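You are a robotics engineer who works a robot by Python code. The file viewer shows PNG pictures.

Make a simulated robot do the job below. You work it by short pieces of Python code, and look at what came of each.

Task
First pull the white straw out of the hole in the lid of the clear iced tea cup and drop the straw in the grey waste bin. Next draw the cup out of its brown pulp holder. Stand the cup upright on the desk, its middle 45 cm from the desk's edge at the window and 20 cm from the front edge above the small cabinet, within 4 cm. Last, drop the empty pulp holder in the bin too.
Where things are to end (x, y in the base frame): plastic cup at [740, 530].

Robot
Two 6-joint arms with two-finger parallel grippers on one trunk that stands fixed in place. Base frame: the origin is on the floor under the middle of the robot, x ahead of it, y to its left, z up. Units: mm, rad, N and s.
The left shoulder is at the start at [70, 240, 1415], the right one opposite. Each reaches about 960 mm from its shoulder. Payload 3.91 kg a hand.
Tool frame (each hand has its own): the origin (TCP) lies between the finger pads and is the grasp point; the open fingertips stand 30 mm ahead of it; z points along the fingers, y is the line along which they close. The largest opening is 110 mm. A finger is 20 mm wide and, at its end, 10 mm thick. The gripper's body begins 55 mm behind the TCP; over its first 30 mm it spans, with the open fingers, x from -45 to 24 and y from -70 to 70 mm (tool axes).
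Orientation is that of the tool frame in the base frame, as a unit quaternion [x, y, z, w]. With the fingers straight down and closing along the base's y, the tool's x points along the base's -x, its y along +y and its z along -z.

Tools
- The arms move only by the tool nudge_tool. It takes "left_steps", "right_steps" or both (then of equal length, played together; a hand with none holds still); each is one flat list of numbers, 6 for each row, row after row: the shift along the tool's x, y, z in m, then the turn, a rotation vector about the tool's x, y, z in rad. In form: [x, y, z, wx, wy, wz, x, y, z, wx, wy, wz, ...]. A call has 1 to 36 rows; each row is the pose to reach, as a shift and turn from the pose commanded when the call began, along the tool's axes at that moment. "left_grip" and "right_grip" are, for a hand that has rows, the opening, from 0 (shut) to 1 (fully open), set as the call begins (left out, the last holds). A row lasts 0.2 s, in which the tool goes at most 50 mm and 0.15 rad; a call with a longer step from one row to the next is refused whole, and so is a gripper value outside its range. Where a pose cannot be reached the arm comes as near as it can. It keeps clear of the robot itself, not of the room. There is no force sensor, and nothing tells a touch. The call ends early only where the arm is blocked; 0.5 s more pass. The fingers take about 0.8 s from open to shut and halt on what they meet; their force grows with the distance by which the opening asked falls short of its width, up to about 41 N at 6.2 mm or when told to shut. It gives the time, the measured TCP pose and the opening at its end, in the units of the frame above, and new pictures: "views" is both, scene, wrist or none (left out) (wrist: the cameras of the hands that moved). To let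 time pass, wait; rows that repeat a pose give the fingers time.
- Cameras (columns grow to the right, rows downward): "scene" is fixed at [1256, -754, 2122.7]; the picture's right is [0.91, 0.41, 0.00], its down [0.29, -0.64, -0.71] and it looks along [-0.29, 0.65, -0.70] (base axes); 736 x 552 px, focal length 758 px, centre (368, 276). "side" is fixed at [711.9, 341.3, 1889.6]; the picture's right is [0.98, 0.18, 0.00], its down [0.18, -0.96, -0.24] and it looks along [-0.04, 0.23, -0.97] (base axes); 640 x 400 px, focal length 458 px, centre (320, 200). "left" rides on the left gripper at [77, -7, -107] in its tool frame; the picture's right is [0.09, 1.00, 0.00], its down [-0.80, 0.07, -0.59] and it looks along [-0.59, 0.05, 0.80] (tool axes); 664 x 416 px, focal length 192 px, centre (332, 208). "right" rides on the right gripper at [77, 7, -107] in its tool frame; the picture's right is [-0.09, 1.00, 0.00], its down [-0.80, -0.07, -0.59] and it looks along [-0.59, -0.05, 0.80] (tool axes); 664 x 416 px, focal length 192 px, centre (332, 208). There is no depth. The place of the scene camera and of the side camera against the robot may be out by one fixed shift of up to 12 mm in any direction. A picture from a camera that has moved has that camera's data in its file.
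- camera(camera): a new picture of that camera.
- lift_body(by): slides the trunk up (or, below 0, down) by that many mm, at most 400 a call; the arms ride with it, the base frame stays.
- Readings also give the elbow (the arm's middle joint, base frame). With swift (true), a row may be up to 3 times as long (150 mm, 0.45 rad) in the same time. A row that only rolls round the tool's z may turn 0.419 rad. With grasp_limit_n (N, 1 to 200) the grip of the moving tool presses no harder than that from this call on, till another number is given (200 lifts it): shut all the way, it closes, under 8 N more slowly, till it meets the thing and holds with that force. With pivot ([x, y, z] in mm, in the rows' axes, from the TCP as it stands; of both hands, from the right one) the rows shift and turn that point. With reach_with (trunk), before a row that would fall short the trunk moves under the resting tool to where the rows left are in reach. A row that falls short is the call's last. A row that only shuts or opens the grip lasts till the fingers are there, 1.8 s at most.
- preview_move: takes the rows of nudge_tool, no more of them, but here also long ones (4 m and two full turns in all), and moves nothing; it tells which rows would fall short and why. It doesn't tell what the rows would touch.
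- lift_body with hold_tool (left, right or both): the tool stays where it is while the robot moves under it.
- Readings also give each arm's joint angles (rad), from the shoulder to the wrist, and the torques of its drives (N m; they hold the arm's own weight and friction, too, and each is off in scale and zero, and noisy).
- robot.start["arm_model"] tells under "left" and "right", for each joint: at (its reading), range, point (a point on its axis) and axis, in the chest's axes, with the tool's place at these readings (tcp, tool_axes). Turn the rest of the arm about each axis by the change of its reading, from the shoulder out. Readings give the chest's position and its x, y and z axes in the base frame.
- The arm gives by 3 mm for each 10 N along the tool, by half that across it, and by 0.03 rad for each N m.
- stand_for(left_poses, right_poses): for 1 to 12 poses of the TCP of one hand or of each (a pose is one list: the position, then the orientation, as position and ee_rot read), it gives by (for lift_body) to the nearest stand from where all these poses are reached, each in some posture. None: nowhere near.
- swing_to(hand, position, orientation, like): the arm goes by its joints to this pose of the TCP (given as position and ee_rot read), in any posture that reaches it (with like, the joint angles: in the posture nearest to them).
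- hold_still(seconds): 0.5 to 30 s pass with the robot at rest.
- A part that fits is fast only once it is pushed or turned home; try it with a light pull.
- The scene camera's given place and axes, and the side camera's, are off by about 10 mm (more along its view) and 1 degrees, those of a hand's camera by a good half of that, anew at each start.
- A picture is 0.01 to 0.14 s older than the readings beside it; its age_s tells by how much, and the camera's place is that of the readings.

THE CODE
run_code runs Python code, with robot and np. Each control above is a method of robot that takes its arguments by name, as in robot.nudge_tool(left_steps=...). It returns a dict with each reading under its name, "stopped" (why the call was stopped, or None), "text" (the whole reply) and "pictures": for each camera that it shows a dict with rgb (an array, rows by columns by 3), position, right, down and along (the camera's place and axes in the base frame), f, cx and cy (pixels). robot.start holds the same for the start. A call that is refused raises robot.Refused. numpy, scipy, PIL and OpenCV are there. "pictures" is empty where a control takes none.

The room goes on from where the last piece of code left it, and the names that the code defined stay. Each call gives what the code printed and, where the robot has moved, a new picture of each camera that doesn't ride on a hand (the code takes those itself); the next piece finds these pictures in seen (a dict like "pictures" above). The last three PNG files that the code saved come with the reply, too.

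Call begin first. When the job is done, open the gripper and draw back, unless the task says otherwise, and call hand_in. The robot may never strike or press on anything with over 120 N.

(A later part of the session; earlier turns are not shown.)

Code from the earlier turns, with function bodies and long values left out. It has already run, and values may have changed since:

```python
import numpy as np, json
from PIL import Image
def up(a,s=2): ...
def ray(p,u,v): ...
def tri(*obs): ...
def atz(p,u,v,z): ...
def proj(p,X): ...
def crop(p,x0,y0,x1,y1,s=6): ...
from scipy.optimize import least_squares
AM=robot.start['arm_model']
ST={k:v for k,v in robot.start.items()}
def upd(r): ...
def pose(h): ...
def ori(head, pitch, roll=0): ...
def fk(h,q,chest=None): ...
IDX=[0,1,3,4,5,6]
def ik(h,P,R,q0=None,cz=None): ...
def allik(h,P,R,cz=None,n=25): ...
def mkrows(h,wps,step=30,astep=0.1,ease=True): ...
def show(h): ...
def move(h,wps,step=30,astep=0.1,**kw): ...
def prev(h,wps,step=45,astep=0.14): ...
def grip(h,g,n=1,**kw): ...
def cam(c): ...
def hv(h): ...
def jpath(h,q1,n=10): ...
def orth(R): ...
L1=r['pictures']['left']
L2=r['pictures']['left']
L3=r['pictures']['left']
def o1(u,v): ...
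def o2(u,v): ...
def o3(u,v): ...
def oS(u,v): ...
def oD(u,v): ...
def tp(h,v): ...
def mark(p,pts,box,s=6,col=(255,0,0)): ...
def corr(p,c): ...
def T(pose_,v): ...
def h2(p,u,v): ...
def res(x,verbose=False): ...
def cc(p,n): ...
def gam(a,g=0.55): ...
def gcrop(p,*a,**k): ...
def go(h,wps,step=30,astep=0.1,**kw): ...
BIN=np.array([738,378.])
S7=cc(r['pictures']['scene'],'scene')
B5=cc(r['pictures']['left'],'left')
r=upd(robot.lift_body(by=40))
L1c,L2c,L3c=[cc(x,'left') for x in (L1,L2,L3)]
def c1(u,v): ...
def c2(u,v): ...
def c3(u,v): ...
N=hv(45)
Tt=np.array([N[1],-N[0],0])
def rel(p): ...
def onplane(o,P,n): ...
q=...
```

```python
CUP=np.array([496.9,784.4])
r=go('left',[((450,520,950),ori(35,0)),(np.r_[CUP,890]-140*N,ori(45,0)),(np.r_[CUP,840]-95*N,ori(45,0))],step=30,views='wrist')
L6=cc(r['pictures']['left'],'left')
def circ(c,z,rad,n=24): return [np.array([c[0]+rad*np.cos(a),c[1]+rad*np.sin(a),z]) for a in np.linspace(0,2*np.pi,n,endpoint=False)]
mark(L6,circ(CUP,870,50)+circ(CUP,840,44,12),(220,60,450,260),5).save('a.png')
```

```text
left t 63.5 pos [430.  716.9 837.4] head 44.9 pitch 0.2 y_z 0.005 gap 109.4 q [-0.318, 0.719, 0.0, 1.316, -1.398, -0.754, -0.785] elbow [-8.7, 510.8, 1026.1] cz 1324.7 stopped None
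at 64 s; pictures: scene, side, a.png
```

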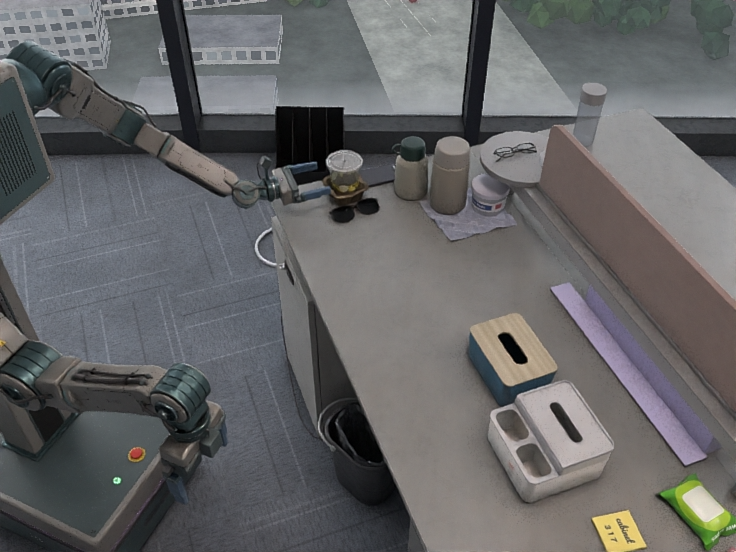

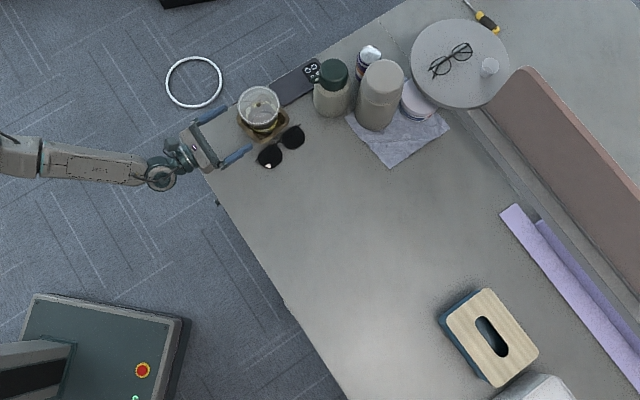

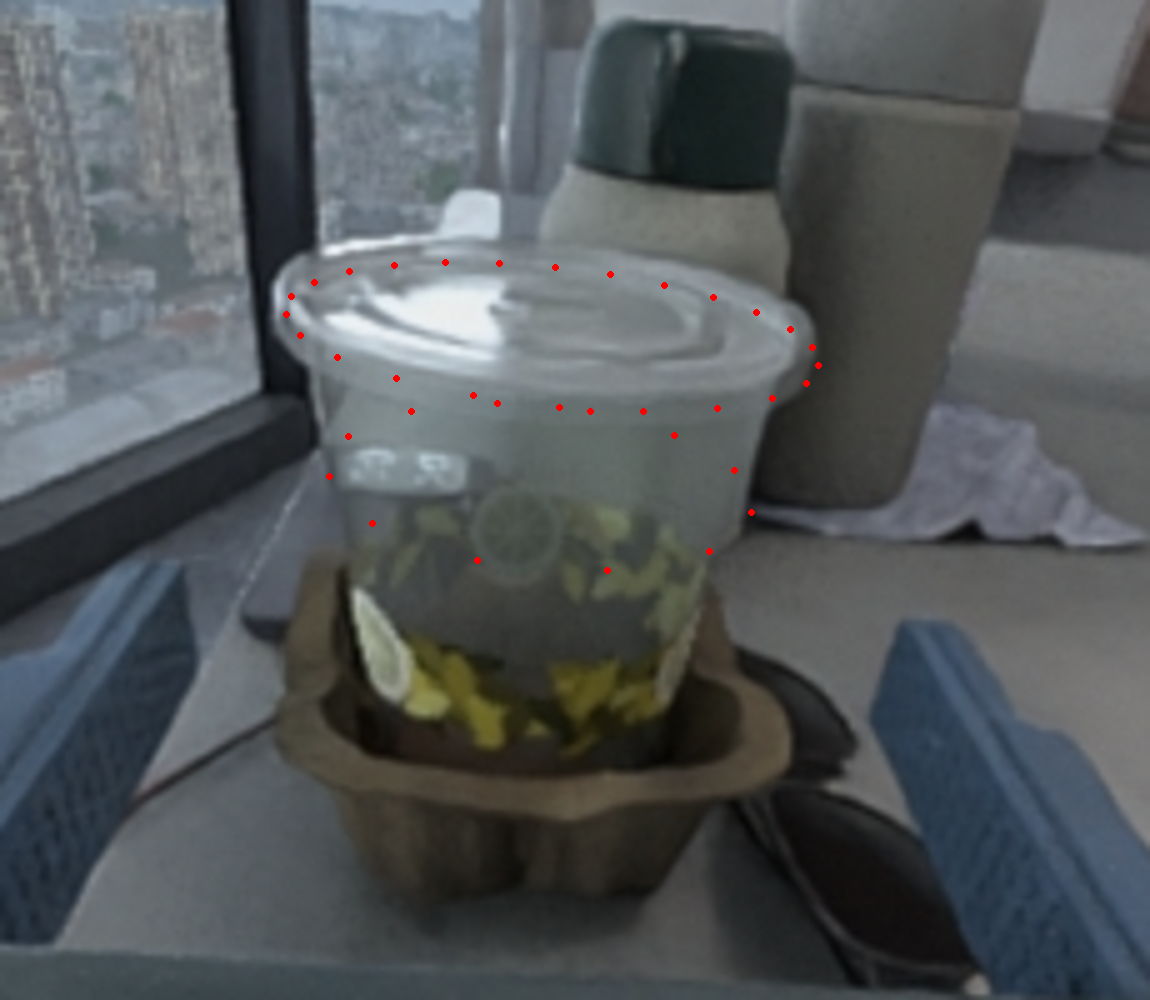

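```python
r=go('left',[(np.r_[CUP,842]-7*N-0.7*Tt,ori(45,0))],step=12,views='wrist')
L7=cc(r['pictures']['left'],'left')
mark(L7,circ(CUP,872,50),(180,60,490,280),4).save('a.png')
crop(cam('side'),200,60,320,170,7).save('b.png');crop(cam('scene'),270,120,400,230,7).save('c.png')
```

```text
left t 66.4 pos [493.7 781.9 841.9] head 44.6 pitch -0.0 y_z 0.000 gap 109.4 q [-0.066, 0.724, 0.0, 1.026, -1.571, -0.593, -0.649] elbow [70.2, 512.7, 1019.3] cz 1324.7 stopped None
at 66 s; pictures: scene, side, a.png, b.png, c.png
```

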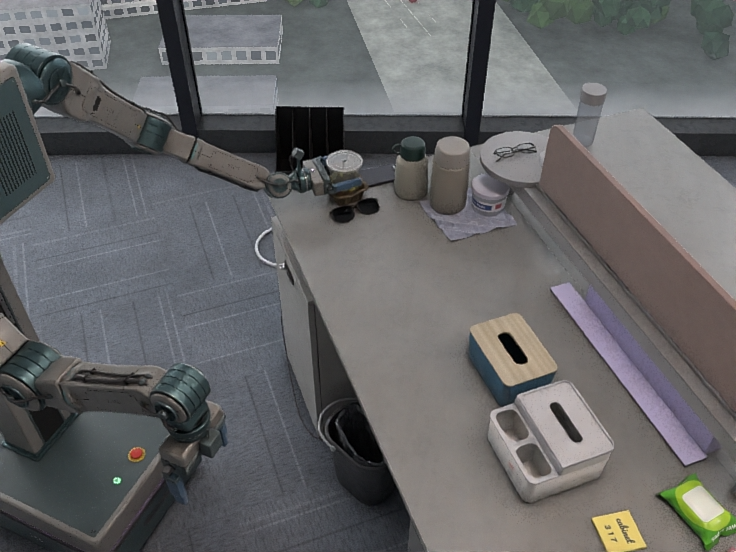

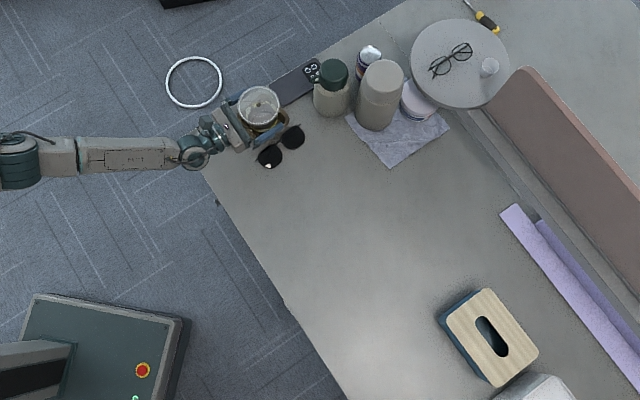

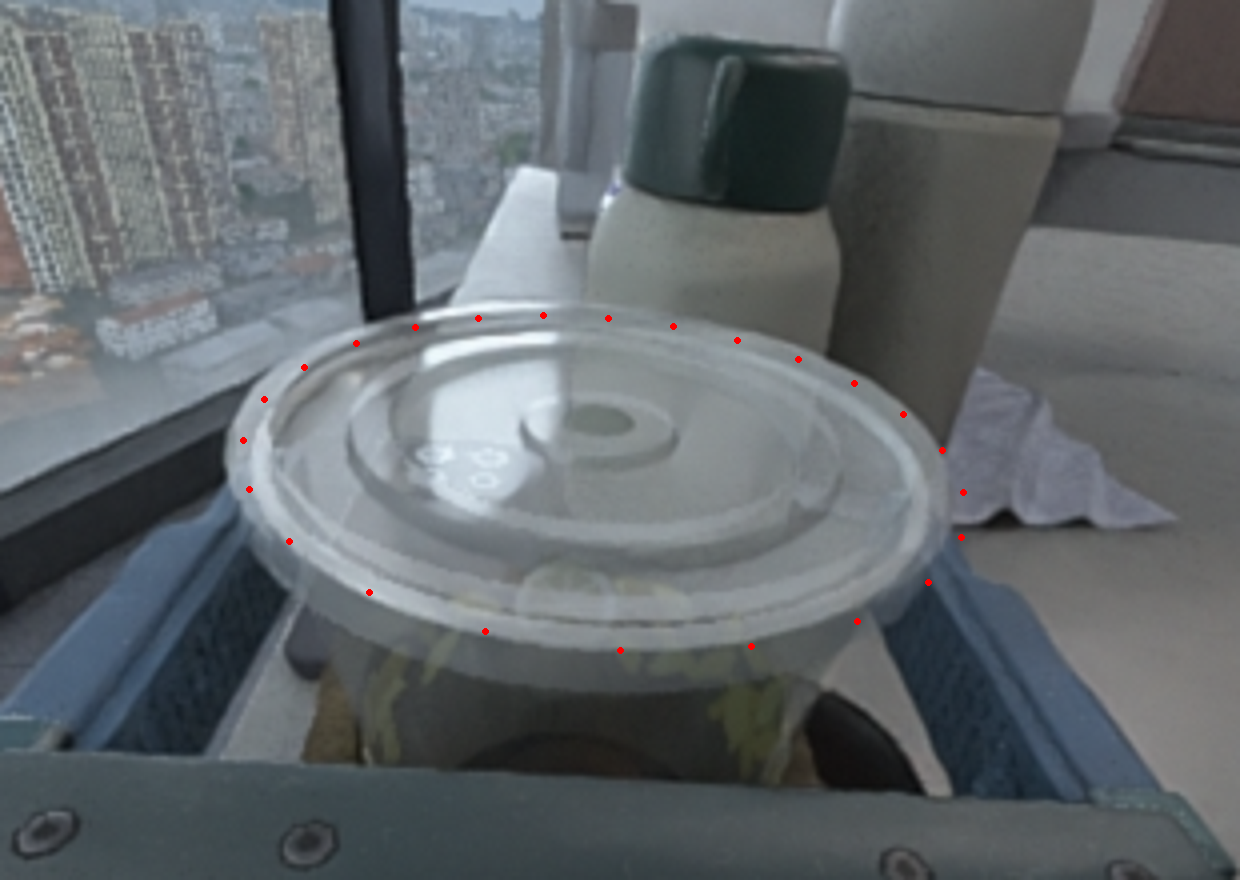

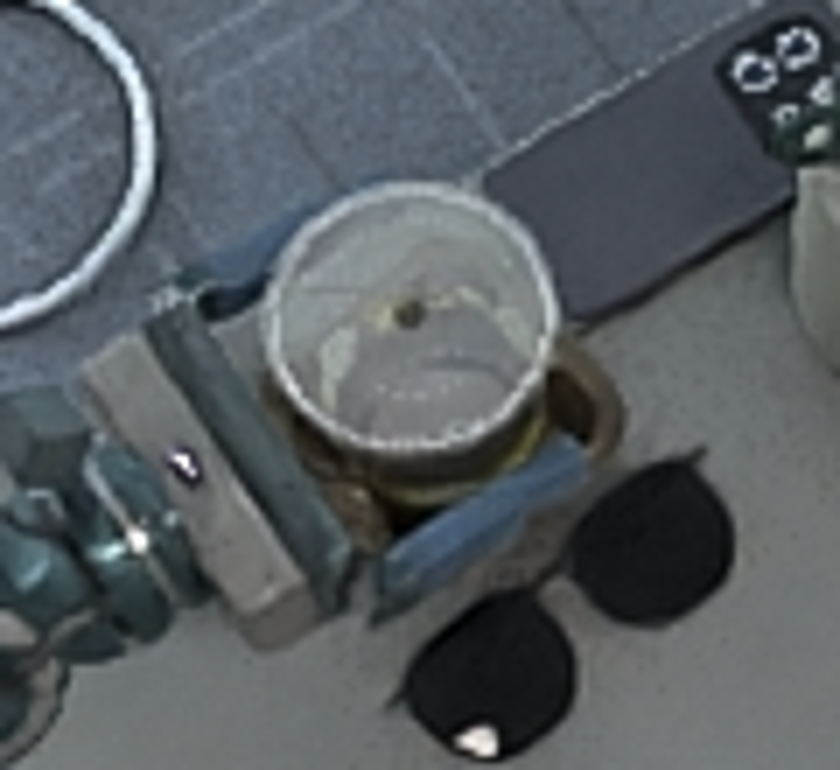

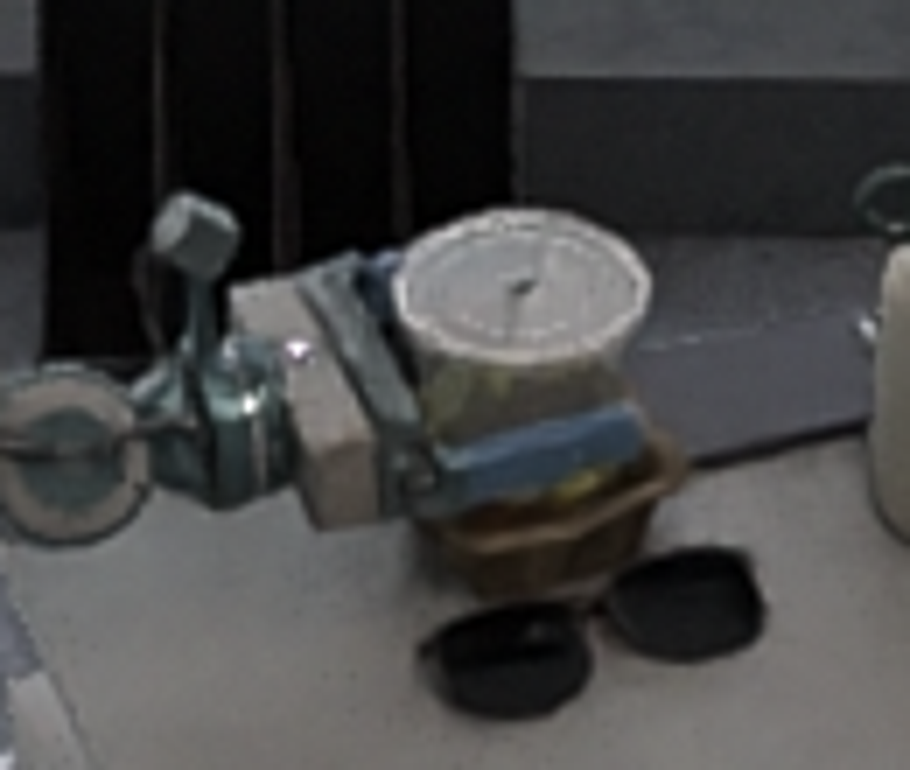

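```python
r=upd(robot.nudge_tool(left_steps=[0,-0.001,0,0,0,0]))
r=grip('left',0.0,n=1,grasp_limit_n=10)
r=upd(robot.hold_still(seconds=0.7));show('left')
a=crop(cam('scene'),290,120,400,230,6);PG=pose('left');print(ST['left_joint torques'])
p,R=PG
r=go('left',[(p+[0,0,22],R)],step=4,views='both');print(ST['left_joint torques'])
b=crop(r['pictures']['scene'],290,120,400,230,6)
Image.fromarray(np.hstack([a,b])).save('a.png')
crop(r['pictures']['left'],180,60,490,280,4).save('b.png')
```

```text
left t 69.9 pos [491.6 781.7 840. ] head 45.2 pitch -0.1 y_z 0.002 gap 85.5 q [-0.068, 0.721, 0.0, 1.026, -1.566, -0.604, -0.651] elbow [67.4, 511.1, 1014.9] cz 1324.7 stopped None
left t 70.6 pos [491.7 781.7 840. ] head 45.3 pitch 0.0 y_z -0.002 gap 85.5 q [-0.068, 0.721, 0.0, 1.026, -1.566, -0.604, -0.651] elbow [67.4, 511.1, 1014.9] cz 1324.7 stopped None
[8.59, 16.58, 0.82, 9.01, -0.54, -0.53, 0.31]
left t 72.7 pos [490.5 780.3 864.1] head 45.2 pitch 0.0 y_z 0.004 gap 87.3 q [-0.117, 0.764, 0.0, 1.124, -1.422, -0.616, -0.759] elbow [55.8, 522.9, 1028.2] cz 1324.7 stopped None
[8.49, 17.45, 0.91, 8.44, -0.83, -0.46, 0.29]
at 73 s; pictures: scene, side, a.png, b.png
```

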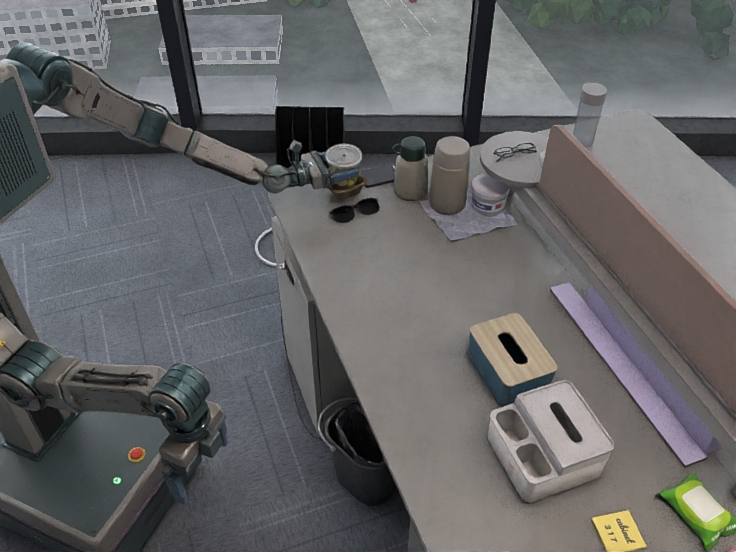

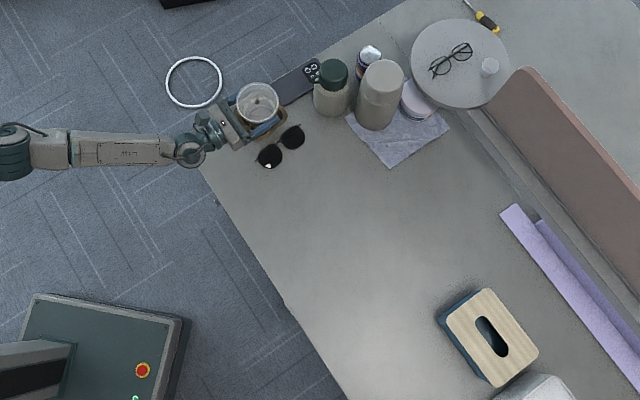

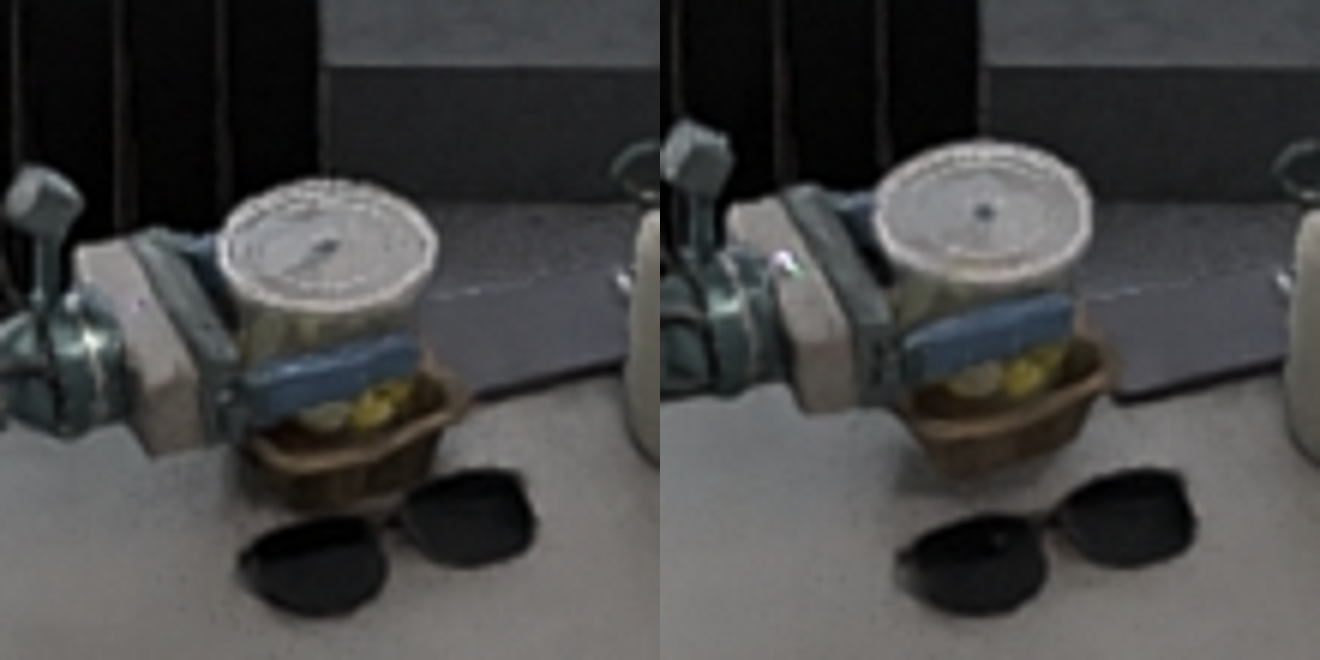

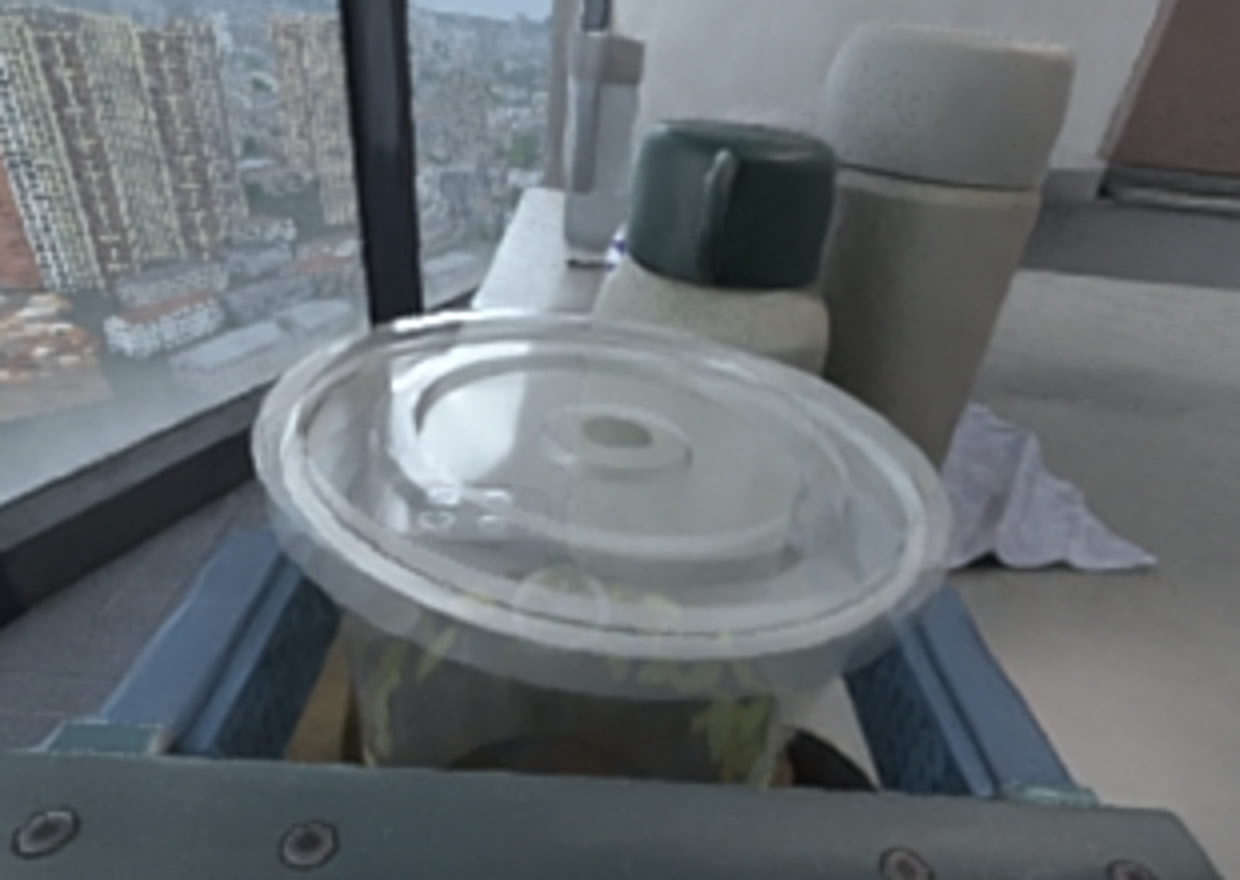

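```python
def margin(h,q):
    rg=np.array(AM[h]['range']);return min(min(q[i]-rg[i,0],rg[i,1]-q[i]) for i in IDX)
allik('right',(660,150,880),ori(100,0),1200)
out=[]
for cz in (1150,1230,1300):
 for x in (620,670,720):
  for y in (110,150,190):
   for hl in (-5,3,10):
    ql,el,pl_=ik('left',np.array([x,y,960.]),ori(hl,0),[0.2,-.2,0,1.5,-1,-.4,-2],cz)
    qr,er,pr_=ik('right',np.array([x,y,888.]),ori(hl+97,0),[0.5,-.2,0,1,-1.57,-1.4,-1.57],cz)
    if el<2 and er<2: out.append((round(min(margin('left',ql),margin('right',qr)),2),cz,x,y,hl,ql.round(2),pl_[3].round(),qr.round(2),pr_[3].round()))
out.sort(key=lambda a:-a[0])
for o in out[:14]: print(*o)
```

```text
q [ 0.73 -0.3   0.    0.76 -1.79  1.53 -1.63] elbow [ 344. -119.  921.] wrist [693. -37. 880.]
  q [ 0.73 -0.3   0.    0.76  1.35 -1.53  1.51] elbow [ 344. -119.  921.] wrist [693. -37. 880.]
0.08 1300 620 150 -5 [-0.03 -0.22  0.    1.83 -2.78  0.26 -0.57] [ 76. 151. 900.] [ 0.53 -0.31  0.    0.82 -1.81  1.4  -1.76] [ 285. -118.  974.]
0.07 1300 620 110 -5 [-0.04 -0.33  0.    1.81 -2.74  0.25 -0.72] [ 74. 105. 913.] [ 0.5  -0.25  0.    0.9  -1.77  1.45 -1.73] [ 279. -140.  963.]
0.05 1300 620 150 10 [-0.04 -0.36  0.    1.8  -0.87 -0.2  -2.65] [ 76.  96. 916.] [ 0.78 -0.28  0.    0.4   1.35 -1.59  1.21] [ 360. -127. 1034.]
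0.05 1300 620 190 -5 [-0.03 -0.1   0.    1.85 -2.8   0.27 -0.43] [ 77. 199. 892.] [ 0.57 -0.36  0.    0.73 -1.82  1.34 -1.81] [295. -98. 989.]
0.04 1230 670 150 10 [ 0.13 -0.36  0.    1.81 -0.63 -0.36 -2.91] [139.  94. 853.] [ 0.97 -0.28  0.    0.24  1.4  -1.58  1.23] [ 407. -129. 1025.]
0.04 1300 670 190 -5 [ 0.09 -0.09  0.    1.72 -2.82  0.25 -0.4 ] [126. 204. 896.] [ 0.92 -0.32  0.    0.1  -1.62  1.28 -2.1 ] [ 392. -113. 1081.]
0.01 1300 670 150 -5 [ 0.09 -0.19  0.    1.7  -2.85  0.24 -0.47] [125. 161. 901.] [ 0.77 -0.27  0.    0.43 -1.7   1.35 -1.93] [ 358. -131. 1030.]
0.0 1230 620 190 10 [ 0.02 -0.29  0.    1.97 -0.46 -0.4  -3.  ] [ 96. 123. 838.] [ 0.72 -0.36  0.    0.68  1.3  -1.58  1.44] [337. -96. 955.]
0.0 1300 670 110 -5 [ 0.09 -0.29  0.    1.68 -2.86  0.22 -0.56] [123. 122. 911.] [ 0.71 -0.22  0.    0.56 -1.7   1.41 -1.86] [ 345. -150. 1010.]
at 73 s; pictures: none, as the robot has not moved
```

```python
p,R=pose('left')
r=go('left',[(p+[0,0,18]-10*Tt,ori(45,0)),(p+[0,0,45]-10*Tt,ori(45,0)),(np.r_[p[:2],909]-50*N+60*Tt,ori(45,0)),((640,510,905),ori(30,0))],step=14,views='both')
S8=cc(r['pictures']['scene'],'scene');u,v=proj(S8,pose('left')[0]).astype(int)
crop(S8,u-70,v-55,u+60,v+65,7).save('a.png')
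for cz in (1324,1280):
  for c,hl in [((620,0),-45),((660,20),-40),((580,0),-55),((520,0),-80)]:
    ql,el,pl_=ik('left',np.r_[c,940.],ori(hl,0),[0.2,-.2,0,1.5,-1.57,.5,-1.57],cz)
    qr,er,pr_=ik('right',np.r_[c,868.],ori(hl+97,0),[0.5,-.2,0,1,1.57,-1,1.57],cz)
    print(cz,c,hl,round(el),ql.round(2),pl_[3].round(),round(er),qr.round(2),pr_[3].round())
```

```text
left t 78.9 pos [639.4 510.7 903.6] head 29.7 pitch 0.3 y_z -0.006 gap 85.7 q [0.059, 0.38, 0.0, 1.449, -1.292, -0.476, -1.461] elbow [113.7, 393.3, 943.6] cz 1322.9 stopped None
1324 (620, 0) -45 0 [ 0.09 -0.24  0.    1.56 -1.89  0.79 -1.46] [125. 140. 930.] 0 [ 0.14 -0.18  0.    1.31  1.49 -0.87  1.42] [ 148. -169.  928.]
1324 (660, 20) -40 0 [ 0.16 -0.21  0.    1.49 -1.87  0.68 -1.45] [154. 153. 932.] 0 [ 0.29 -0.17  0.    1.12  1.52 -0.93  1.38] [ 205. -170.  943.]
1324 (580, 0) -55 0 [ 0.05 -0.2   0.    1.62 -1.84  0.97 -1.45] [111. 156. 925.] 0 [-0.02 -0.25  0.    1.48  1.45 -0.72  1.4 ] [  83. -140.  927.]
1324 (520, 0) -80 0 [ 0.09 -0.12  0.    1.59 -1.71  1.4  -1.46] [127. 189. 921.] 21 [-0.25 -0.4   0.    1.6   1.76 -0.41  0.95] [ -2. -81. 954.]
1280 (620, 0) -45 0 [ 0.1  -0.27  0.    1.67 -2.02  0.83 -1.31] [129. 130. 889.] 0 [ 0.13 -0.19  0.    1.45  1.37 -0.88  1.58] [ 143. -162.  884.]
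1280 (660, 20) -40 0 [ 0.17 -0.23  0.    1.59 -2.02  0.72 -1.28] [157. 145. 891.] 0 [ 0.27 -0.19  0.    1.27  1.41 -0.94  1.54] [ 198. -163.  898.]
1280 (580, 0) -55 0 [ 0.06 -0.23  0.    1.73 -1.94  1.01 -1.32] [115. 148. 883.] 0 [-0.03 -0.28  0.    1.61  1.29 -0.74  1.58] [  79. -129.  886.]
1280 (520, 0) -80 0 [ 0.1  -0.14  0.    1.7  -1.74  1.42 -1.34] [132. 184. 879.] 37 [-0.25 -0.4   0.    1.72  1.5  -0.44  1.23] [ -5. -81. 910.]
at 79 s; pictures: scene, side, a.png
```

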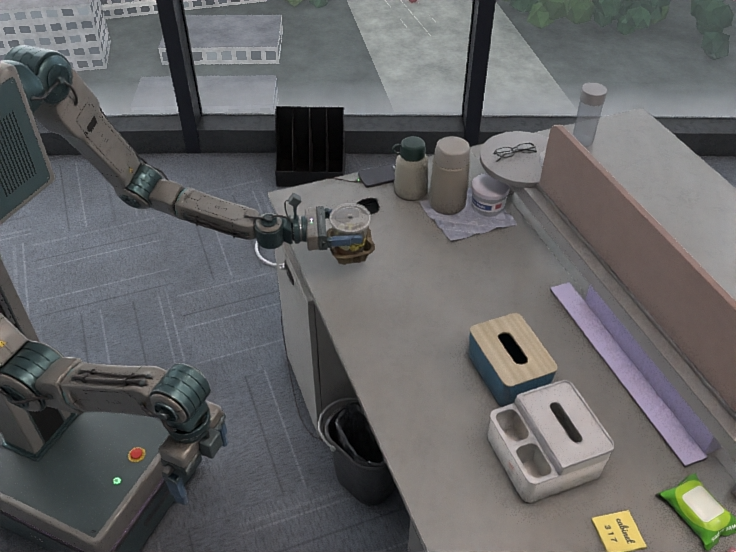

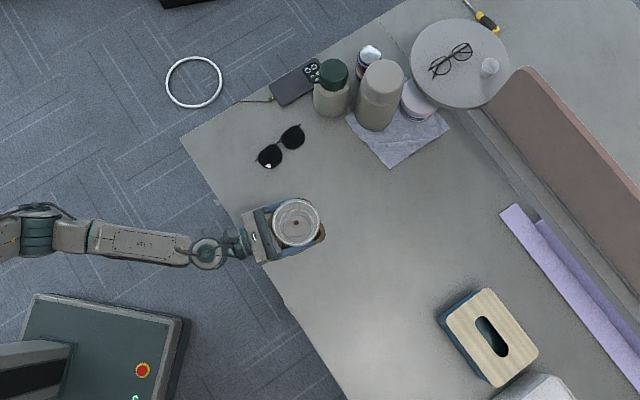

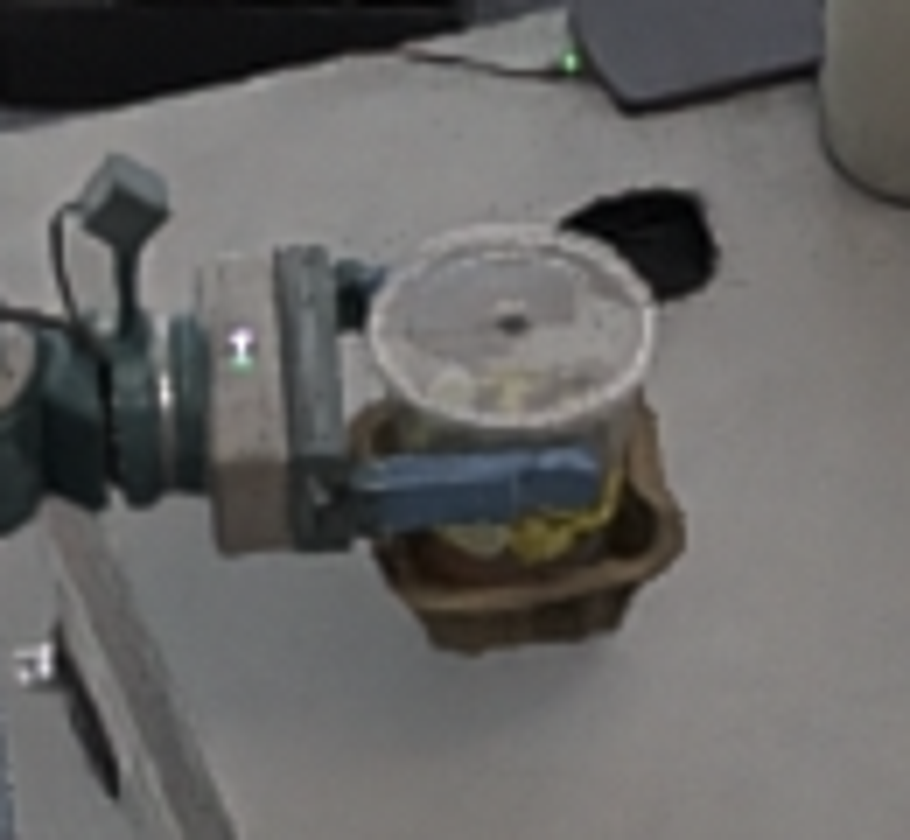

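```python
M=np.array([665,25.])
PR=np.r_[M,865]-170*hv(57)
qr,er,pr_=ik('right',PR,ori(57,0),[0.2,0,0,1.4,1.57,-1,1.57]);print(qr.round(2),er,pr_[3].round())
wps=[(p,orth(R)) for p,R in jpath('right',qr,14)];wps[-1]=(PR,ori(57,0))
print([tuple(w[0].round().astype(int).tolist()) for w in wps])
r=go('right',wps,step=45,astep=0.14,views='wrist')
up(r['pictures']['right']['rgb']).save('a.png')
# crossing pose of the left wrist
def cross_pose(q1,q2):
    def f(x):
        q=np.array([q1,q2,0,x[0],x[1],0,x[2]]);p,R,_=fk('left',q);return [R[2,2],R[2,1],x[1]+1.57]
    s=least_squares(f,[1.5,-1.57,-1.57]);q=np.array([q1,q2,0,s.x[0],s.x[1],0,s.x[2]]);return q
for q1,q2 in [(0.2,0.2),(0.25,0.15),(0.2,0.0),(0.3,0.2)]:
    q=cross_pose(q1,q2);p,R,_=fk('left',q);print(q.round(2),p.round(),R[:,2].round(3),R[:,0].round(2))
```

```text
[ 0.05  0.08  0.    1.43  1.7  -1.01  1.47] 4.941265292112538e-13 [ 112. -272.  916.]
[(719, -224, 984), (712, -205, 958), (704, -186, 936), (694, -168, 917), (683, -151, 902), (671, -136, 890), (659, -123, 882), (646, -112, 876), (633, -105, 872), (621, -101, 870), (608, -100, 869), (596, -103, 868), (584, -109, 867), (572, -118, 865)]
right t 85.0 pos [ 571.2 -116.8  867.4] head 57.2 pitch 0.0 y_z 0.001 gap 109.8 q [0.047, 0.079, 0.0, 1.442, 1.702, -1.009, 1.473] elbow [109.8, -271.7, 918.4] cz 1323.4 stopped None
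[ 0.2   0.2   0.    1.37 -1.57  0.   -1.37] [719. 346. 915.] [ 0.999  0.04  -0.   ] [-0.  0.  1.]
[ 0.25  0.15  0.    1.32 -1.57  0.   -1.43] [739. 323. 917.] [ 0.999  0.038 -0.   ] [-0.  0.  1.]
[ 0.2   0.    0.    1.37 -1.57  0.   -1.57] [721. 238. 907.] [1. 0. 0.] [-0.  0.  1.]
[ 0.3   0.2   0.    1.26 -1.57  0.   -1.38] [756. 356. 927.] [ 0.998  0.06  -0.   ] [-0.  0.  1.]
at 85 s; pictures: scene, side, a.png
```

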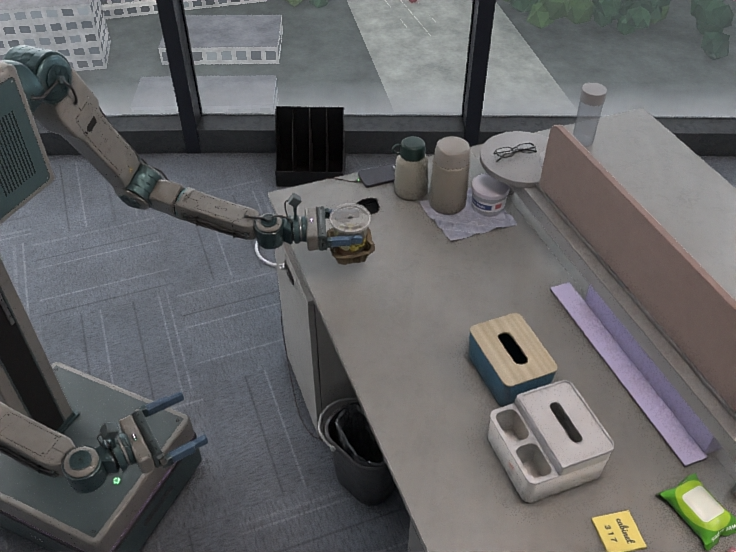

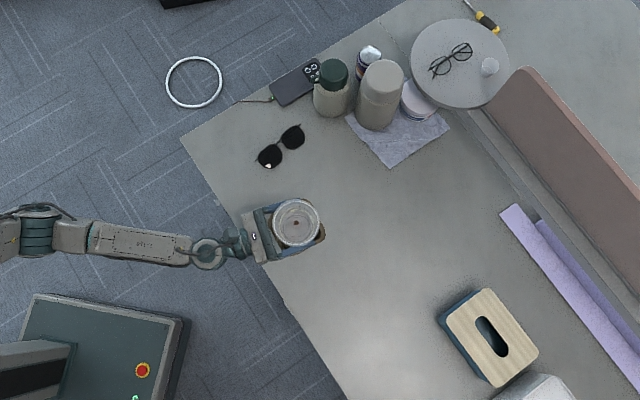

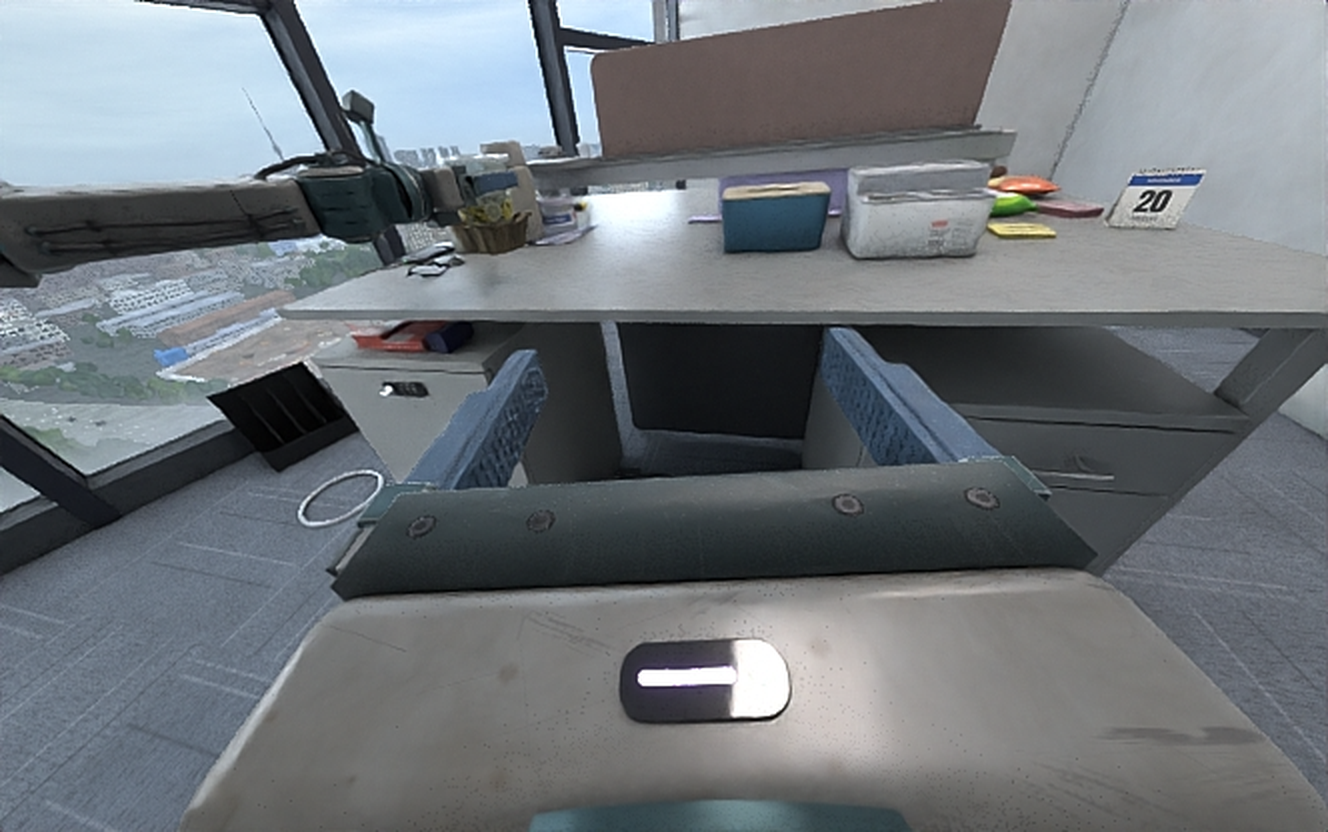

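```python
qc=cross_pose(0.3,0.2)
pm,Rm,_=fk('left',ST['left_joint angles']);off=pose('left')[0]-pm;print('model offset',off.round(1))
def wy(a):
    q=qc.copy();q[5]=a;p,R,_=fk('left',q);return (p+off,orth(R))
wps=[wy(-0.36)]
r=go('left',wps,step=16,astep=0.06)
wps=[wy(a) for a in (-0.27,-0.18,-0.09,0.09,0.18,0.27,0.36)]
prev('left',wps,step=30,astep=0.1)
```

```text
model offset [ 3.3  1.9 -2.9]
left t 87.7 pos [743.5 420.8 938. ] head 23.7 pitch -4.0 y_z 0.014 gap 85.7 q [0.302, 0.195, 0.0, 1.262, -1.595, -0.363, -1.358] elbow [210.8, 317.6, 946.6] cz 1323.4 stopped None
every row is in reach
at 88 s; pictures: scene, side
```

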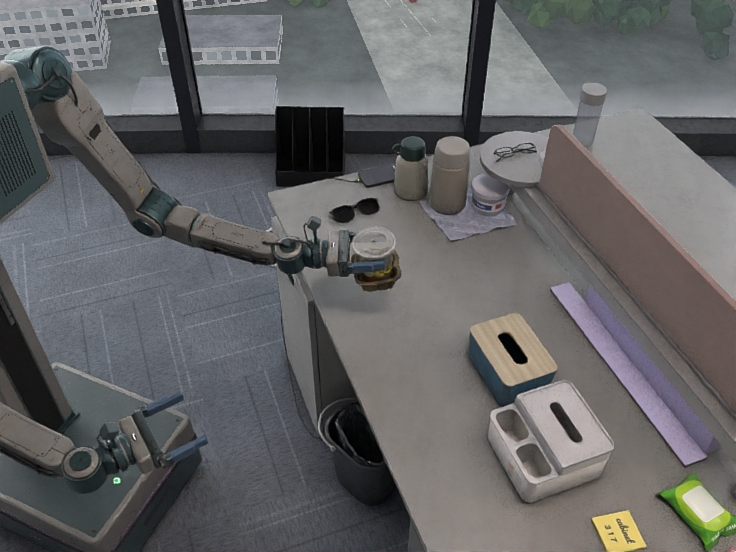

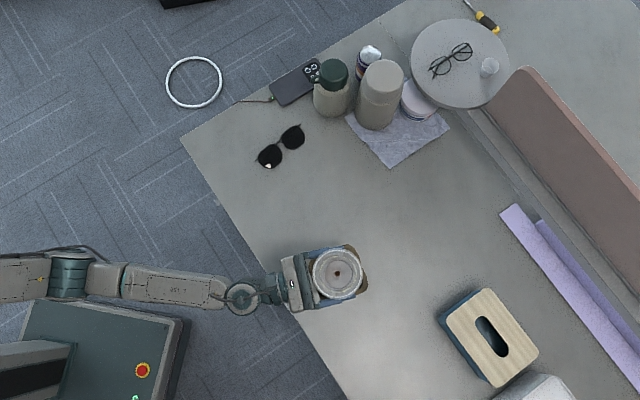

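```python
r=go('left',wps,step=30,astep=0.1)
print(fk('left',ST['left_joint angles'])[0])
```

```text
left t 89.3 pos [759.1 359.8 922.6] head 3.5 pitch 0.2 y_z -0.004 gap 85.7 q [0.297, 0.199, 0.0, 1.267, -1.745, -0.003, -1.208] elbow [206.8, 321.5, 945.5] cz 1323.4 stopped None
[755.50056023 355.86892266 926.12566733]
at 89 s; pictures: scene, side
```

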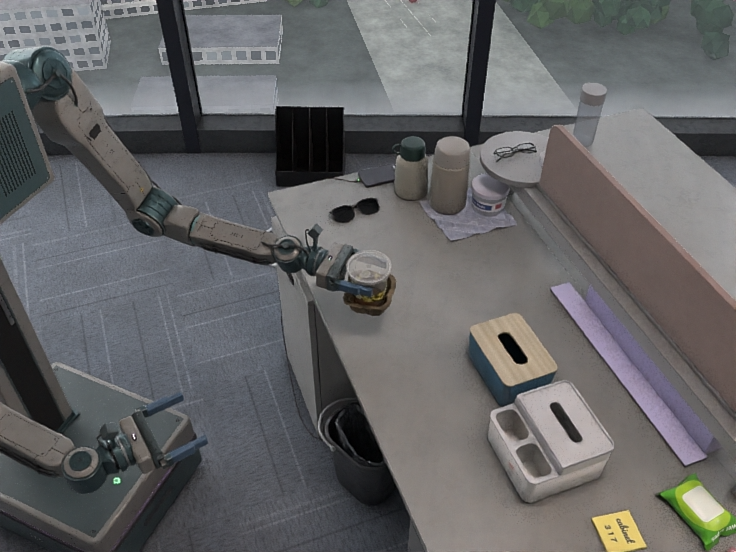

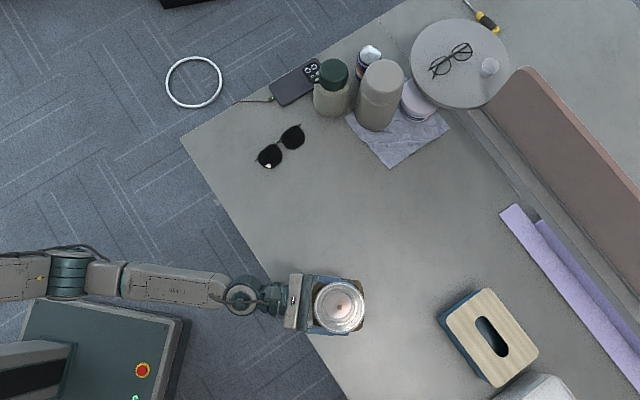

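```python
print(r['text'])
q=np.array(ST['left_joint angles']);pm,Rm,_=fk('left',q);p0,R0m=pose('left');dR=R0m@Rm.T
def wy2(a):
    qq=q.copy();qq[5]=a;p,R,_=fk('left',qq);return (p+p0-pm,orth(dR@R))
wps=[wy2(a) for a in (0.09,0.18,0.27,0.36)]
prev('left',wps,step=30,astep=0.1)
```

```text
t: 89.3
left_position: [759.1, 359.8, 922.6]
left_ee_rot: [0.708, 0.02, 0.706, -0.023]
left_finger_gap: 85.7
left_joint angles: [0.297, 0.199, 0.0, 1.267, -1.745, -0.003, -1.208]
left_joint torques: [19.11, 5.78, 1.0, 14.13, -0.08, -0.13, 0.34]
left_elbow: [206.8, 321.5, 945.5]
left hand out of reach, approached as far as the arm can: row 5 (row 5: the arm can't take that pose from this posture; short by 17.0 mm and 0.087 rad)
right_position: [572.7, -118.3, 866.4]
right_ee_rot: [0.621, 0.337, 0.622, -0.337]
right_finger_gap: 109.8
right_joint angles: [0.047, 0.079, 0.0, 1.44, 1.705, -1.009, 1.471]
right_joint torques: [11.18, -0.02, -2.58, 7.61, 0.91, 0.11, -0.2]
right_elbow: [109.8, -271.7, 918.4]
left joints allow a turn about the tool's z of: [2.793, -5.585]
trunk travel left (down, up): [-820.0, 120.0]
chest position: [3.7, 0.3, 1323.4]
chest axes: [[1.0, 0.0, -0.0026], [0.0, 1.0, -0.0004], [0.0026, 0.0004, 1.0]]
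every row is in reach
at 89 s; pictures: scene, side
```

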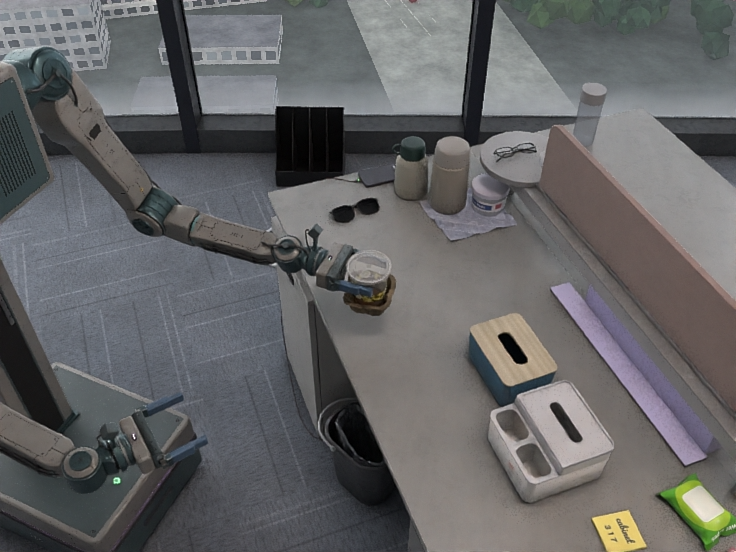

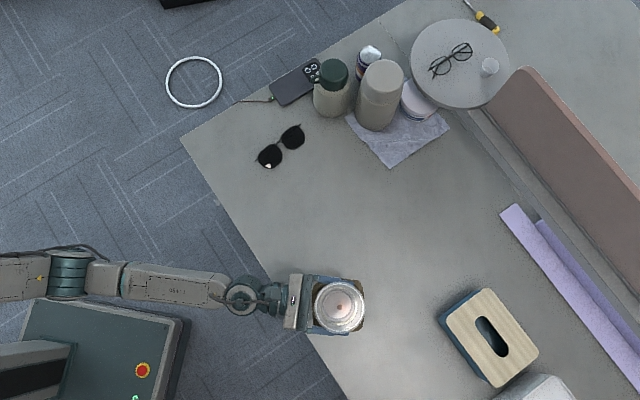

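```python
r=go('left',wps,step=30,astep=0.1)
print([l for l in r['text'].split('\n') if 'reach' in l])
```

```text
left t 90.7 pos [751.  294.9 898.9] head -16.0 pitch 7.5 y_z 0.017 gap 85.7 q [0.298, 0.199, 0.0, 1.265, -1.751, 0.36, -1.208] elbow [206.8, 321.5, 945.5] cz 1324.6 stopped None
[]
at 91 s; pictures: scene, side
```

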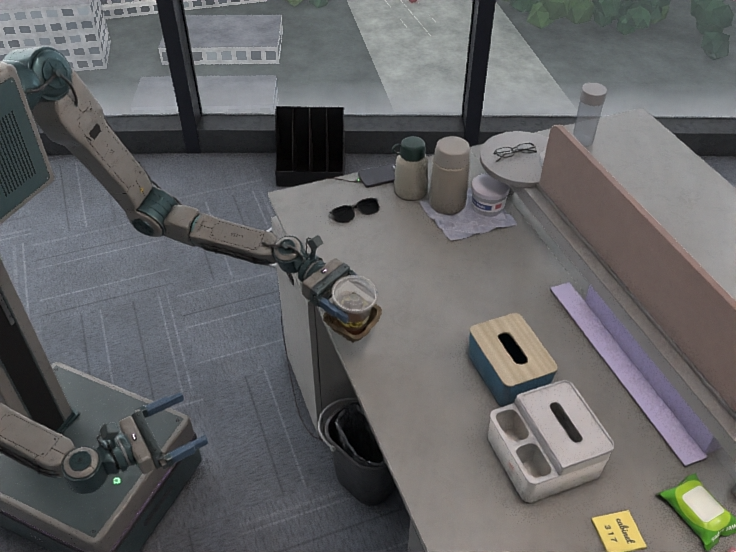

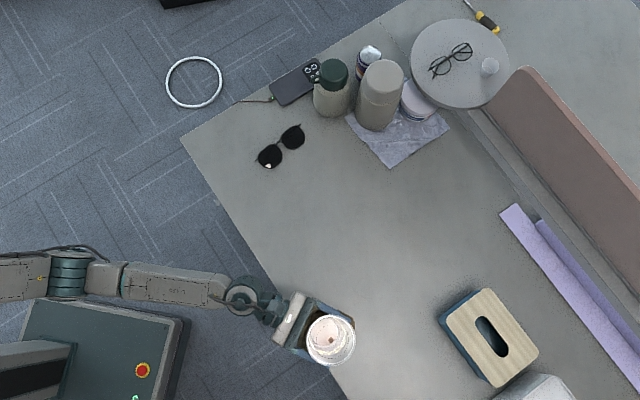

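```python
def short(r): 
    l=[l for l in r['text'].split('\n') if 'reach' in l or 'short' in l or 'block' in l]
    if l: print('!!',l)
_move=move
def move(*a,**k): r=_move(*a,**k);short(r);return r
r=go('left',[((735,250,925),ori(-25,0)),(np.r_[M,940]-5*hv(-40),ori(-40,0))],step=14,astep=0.05,views='both')
H1=cam('right');SH1=cc(r['pictures']['scene'],'scene');TL1=pose('left');TR1=pose('right')
crop(H1,200,60,470,260,5).save('a.png')
u,v=proj(SH1,TL1[0]).astype(int);crop(SH1,u-90,v-70,u+70,v+90,6).save('b.png')
crop(r['pictures']['left'],180,60,490,280,4).save('c.png')
```

```text
left t 96.3 pos [662.6  28.1 938.5] head -40.0 pitch 0.2 y_z 0.001 gap 85.7 q [0.162, -0.195, 0.0, 1.492, -1.868, 0.688, -1.438] elbow [153.8, 159.1, 933.0] cz 1324.1 stopped None
at 96 s; pictures: scene, side, a.png, b.png, c.png
```

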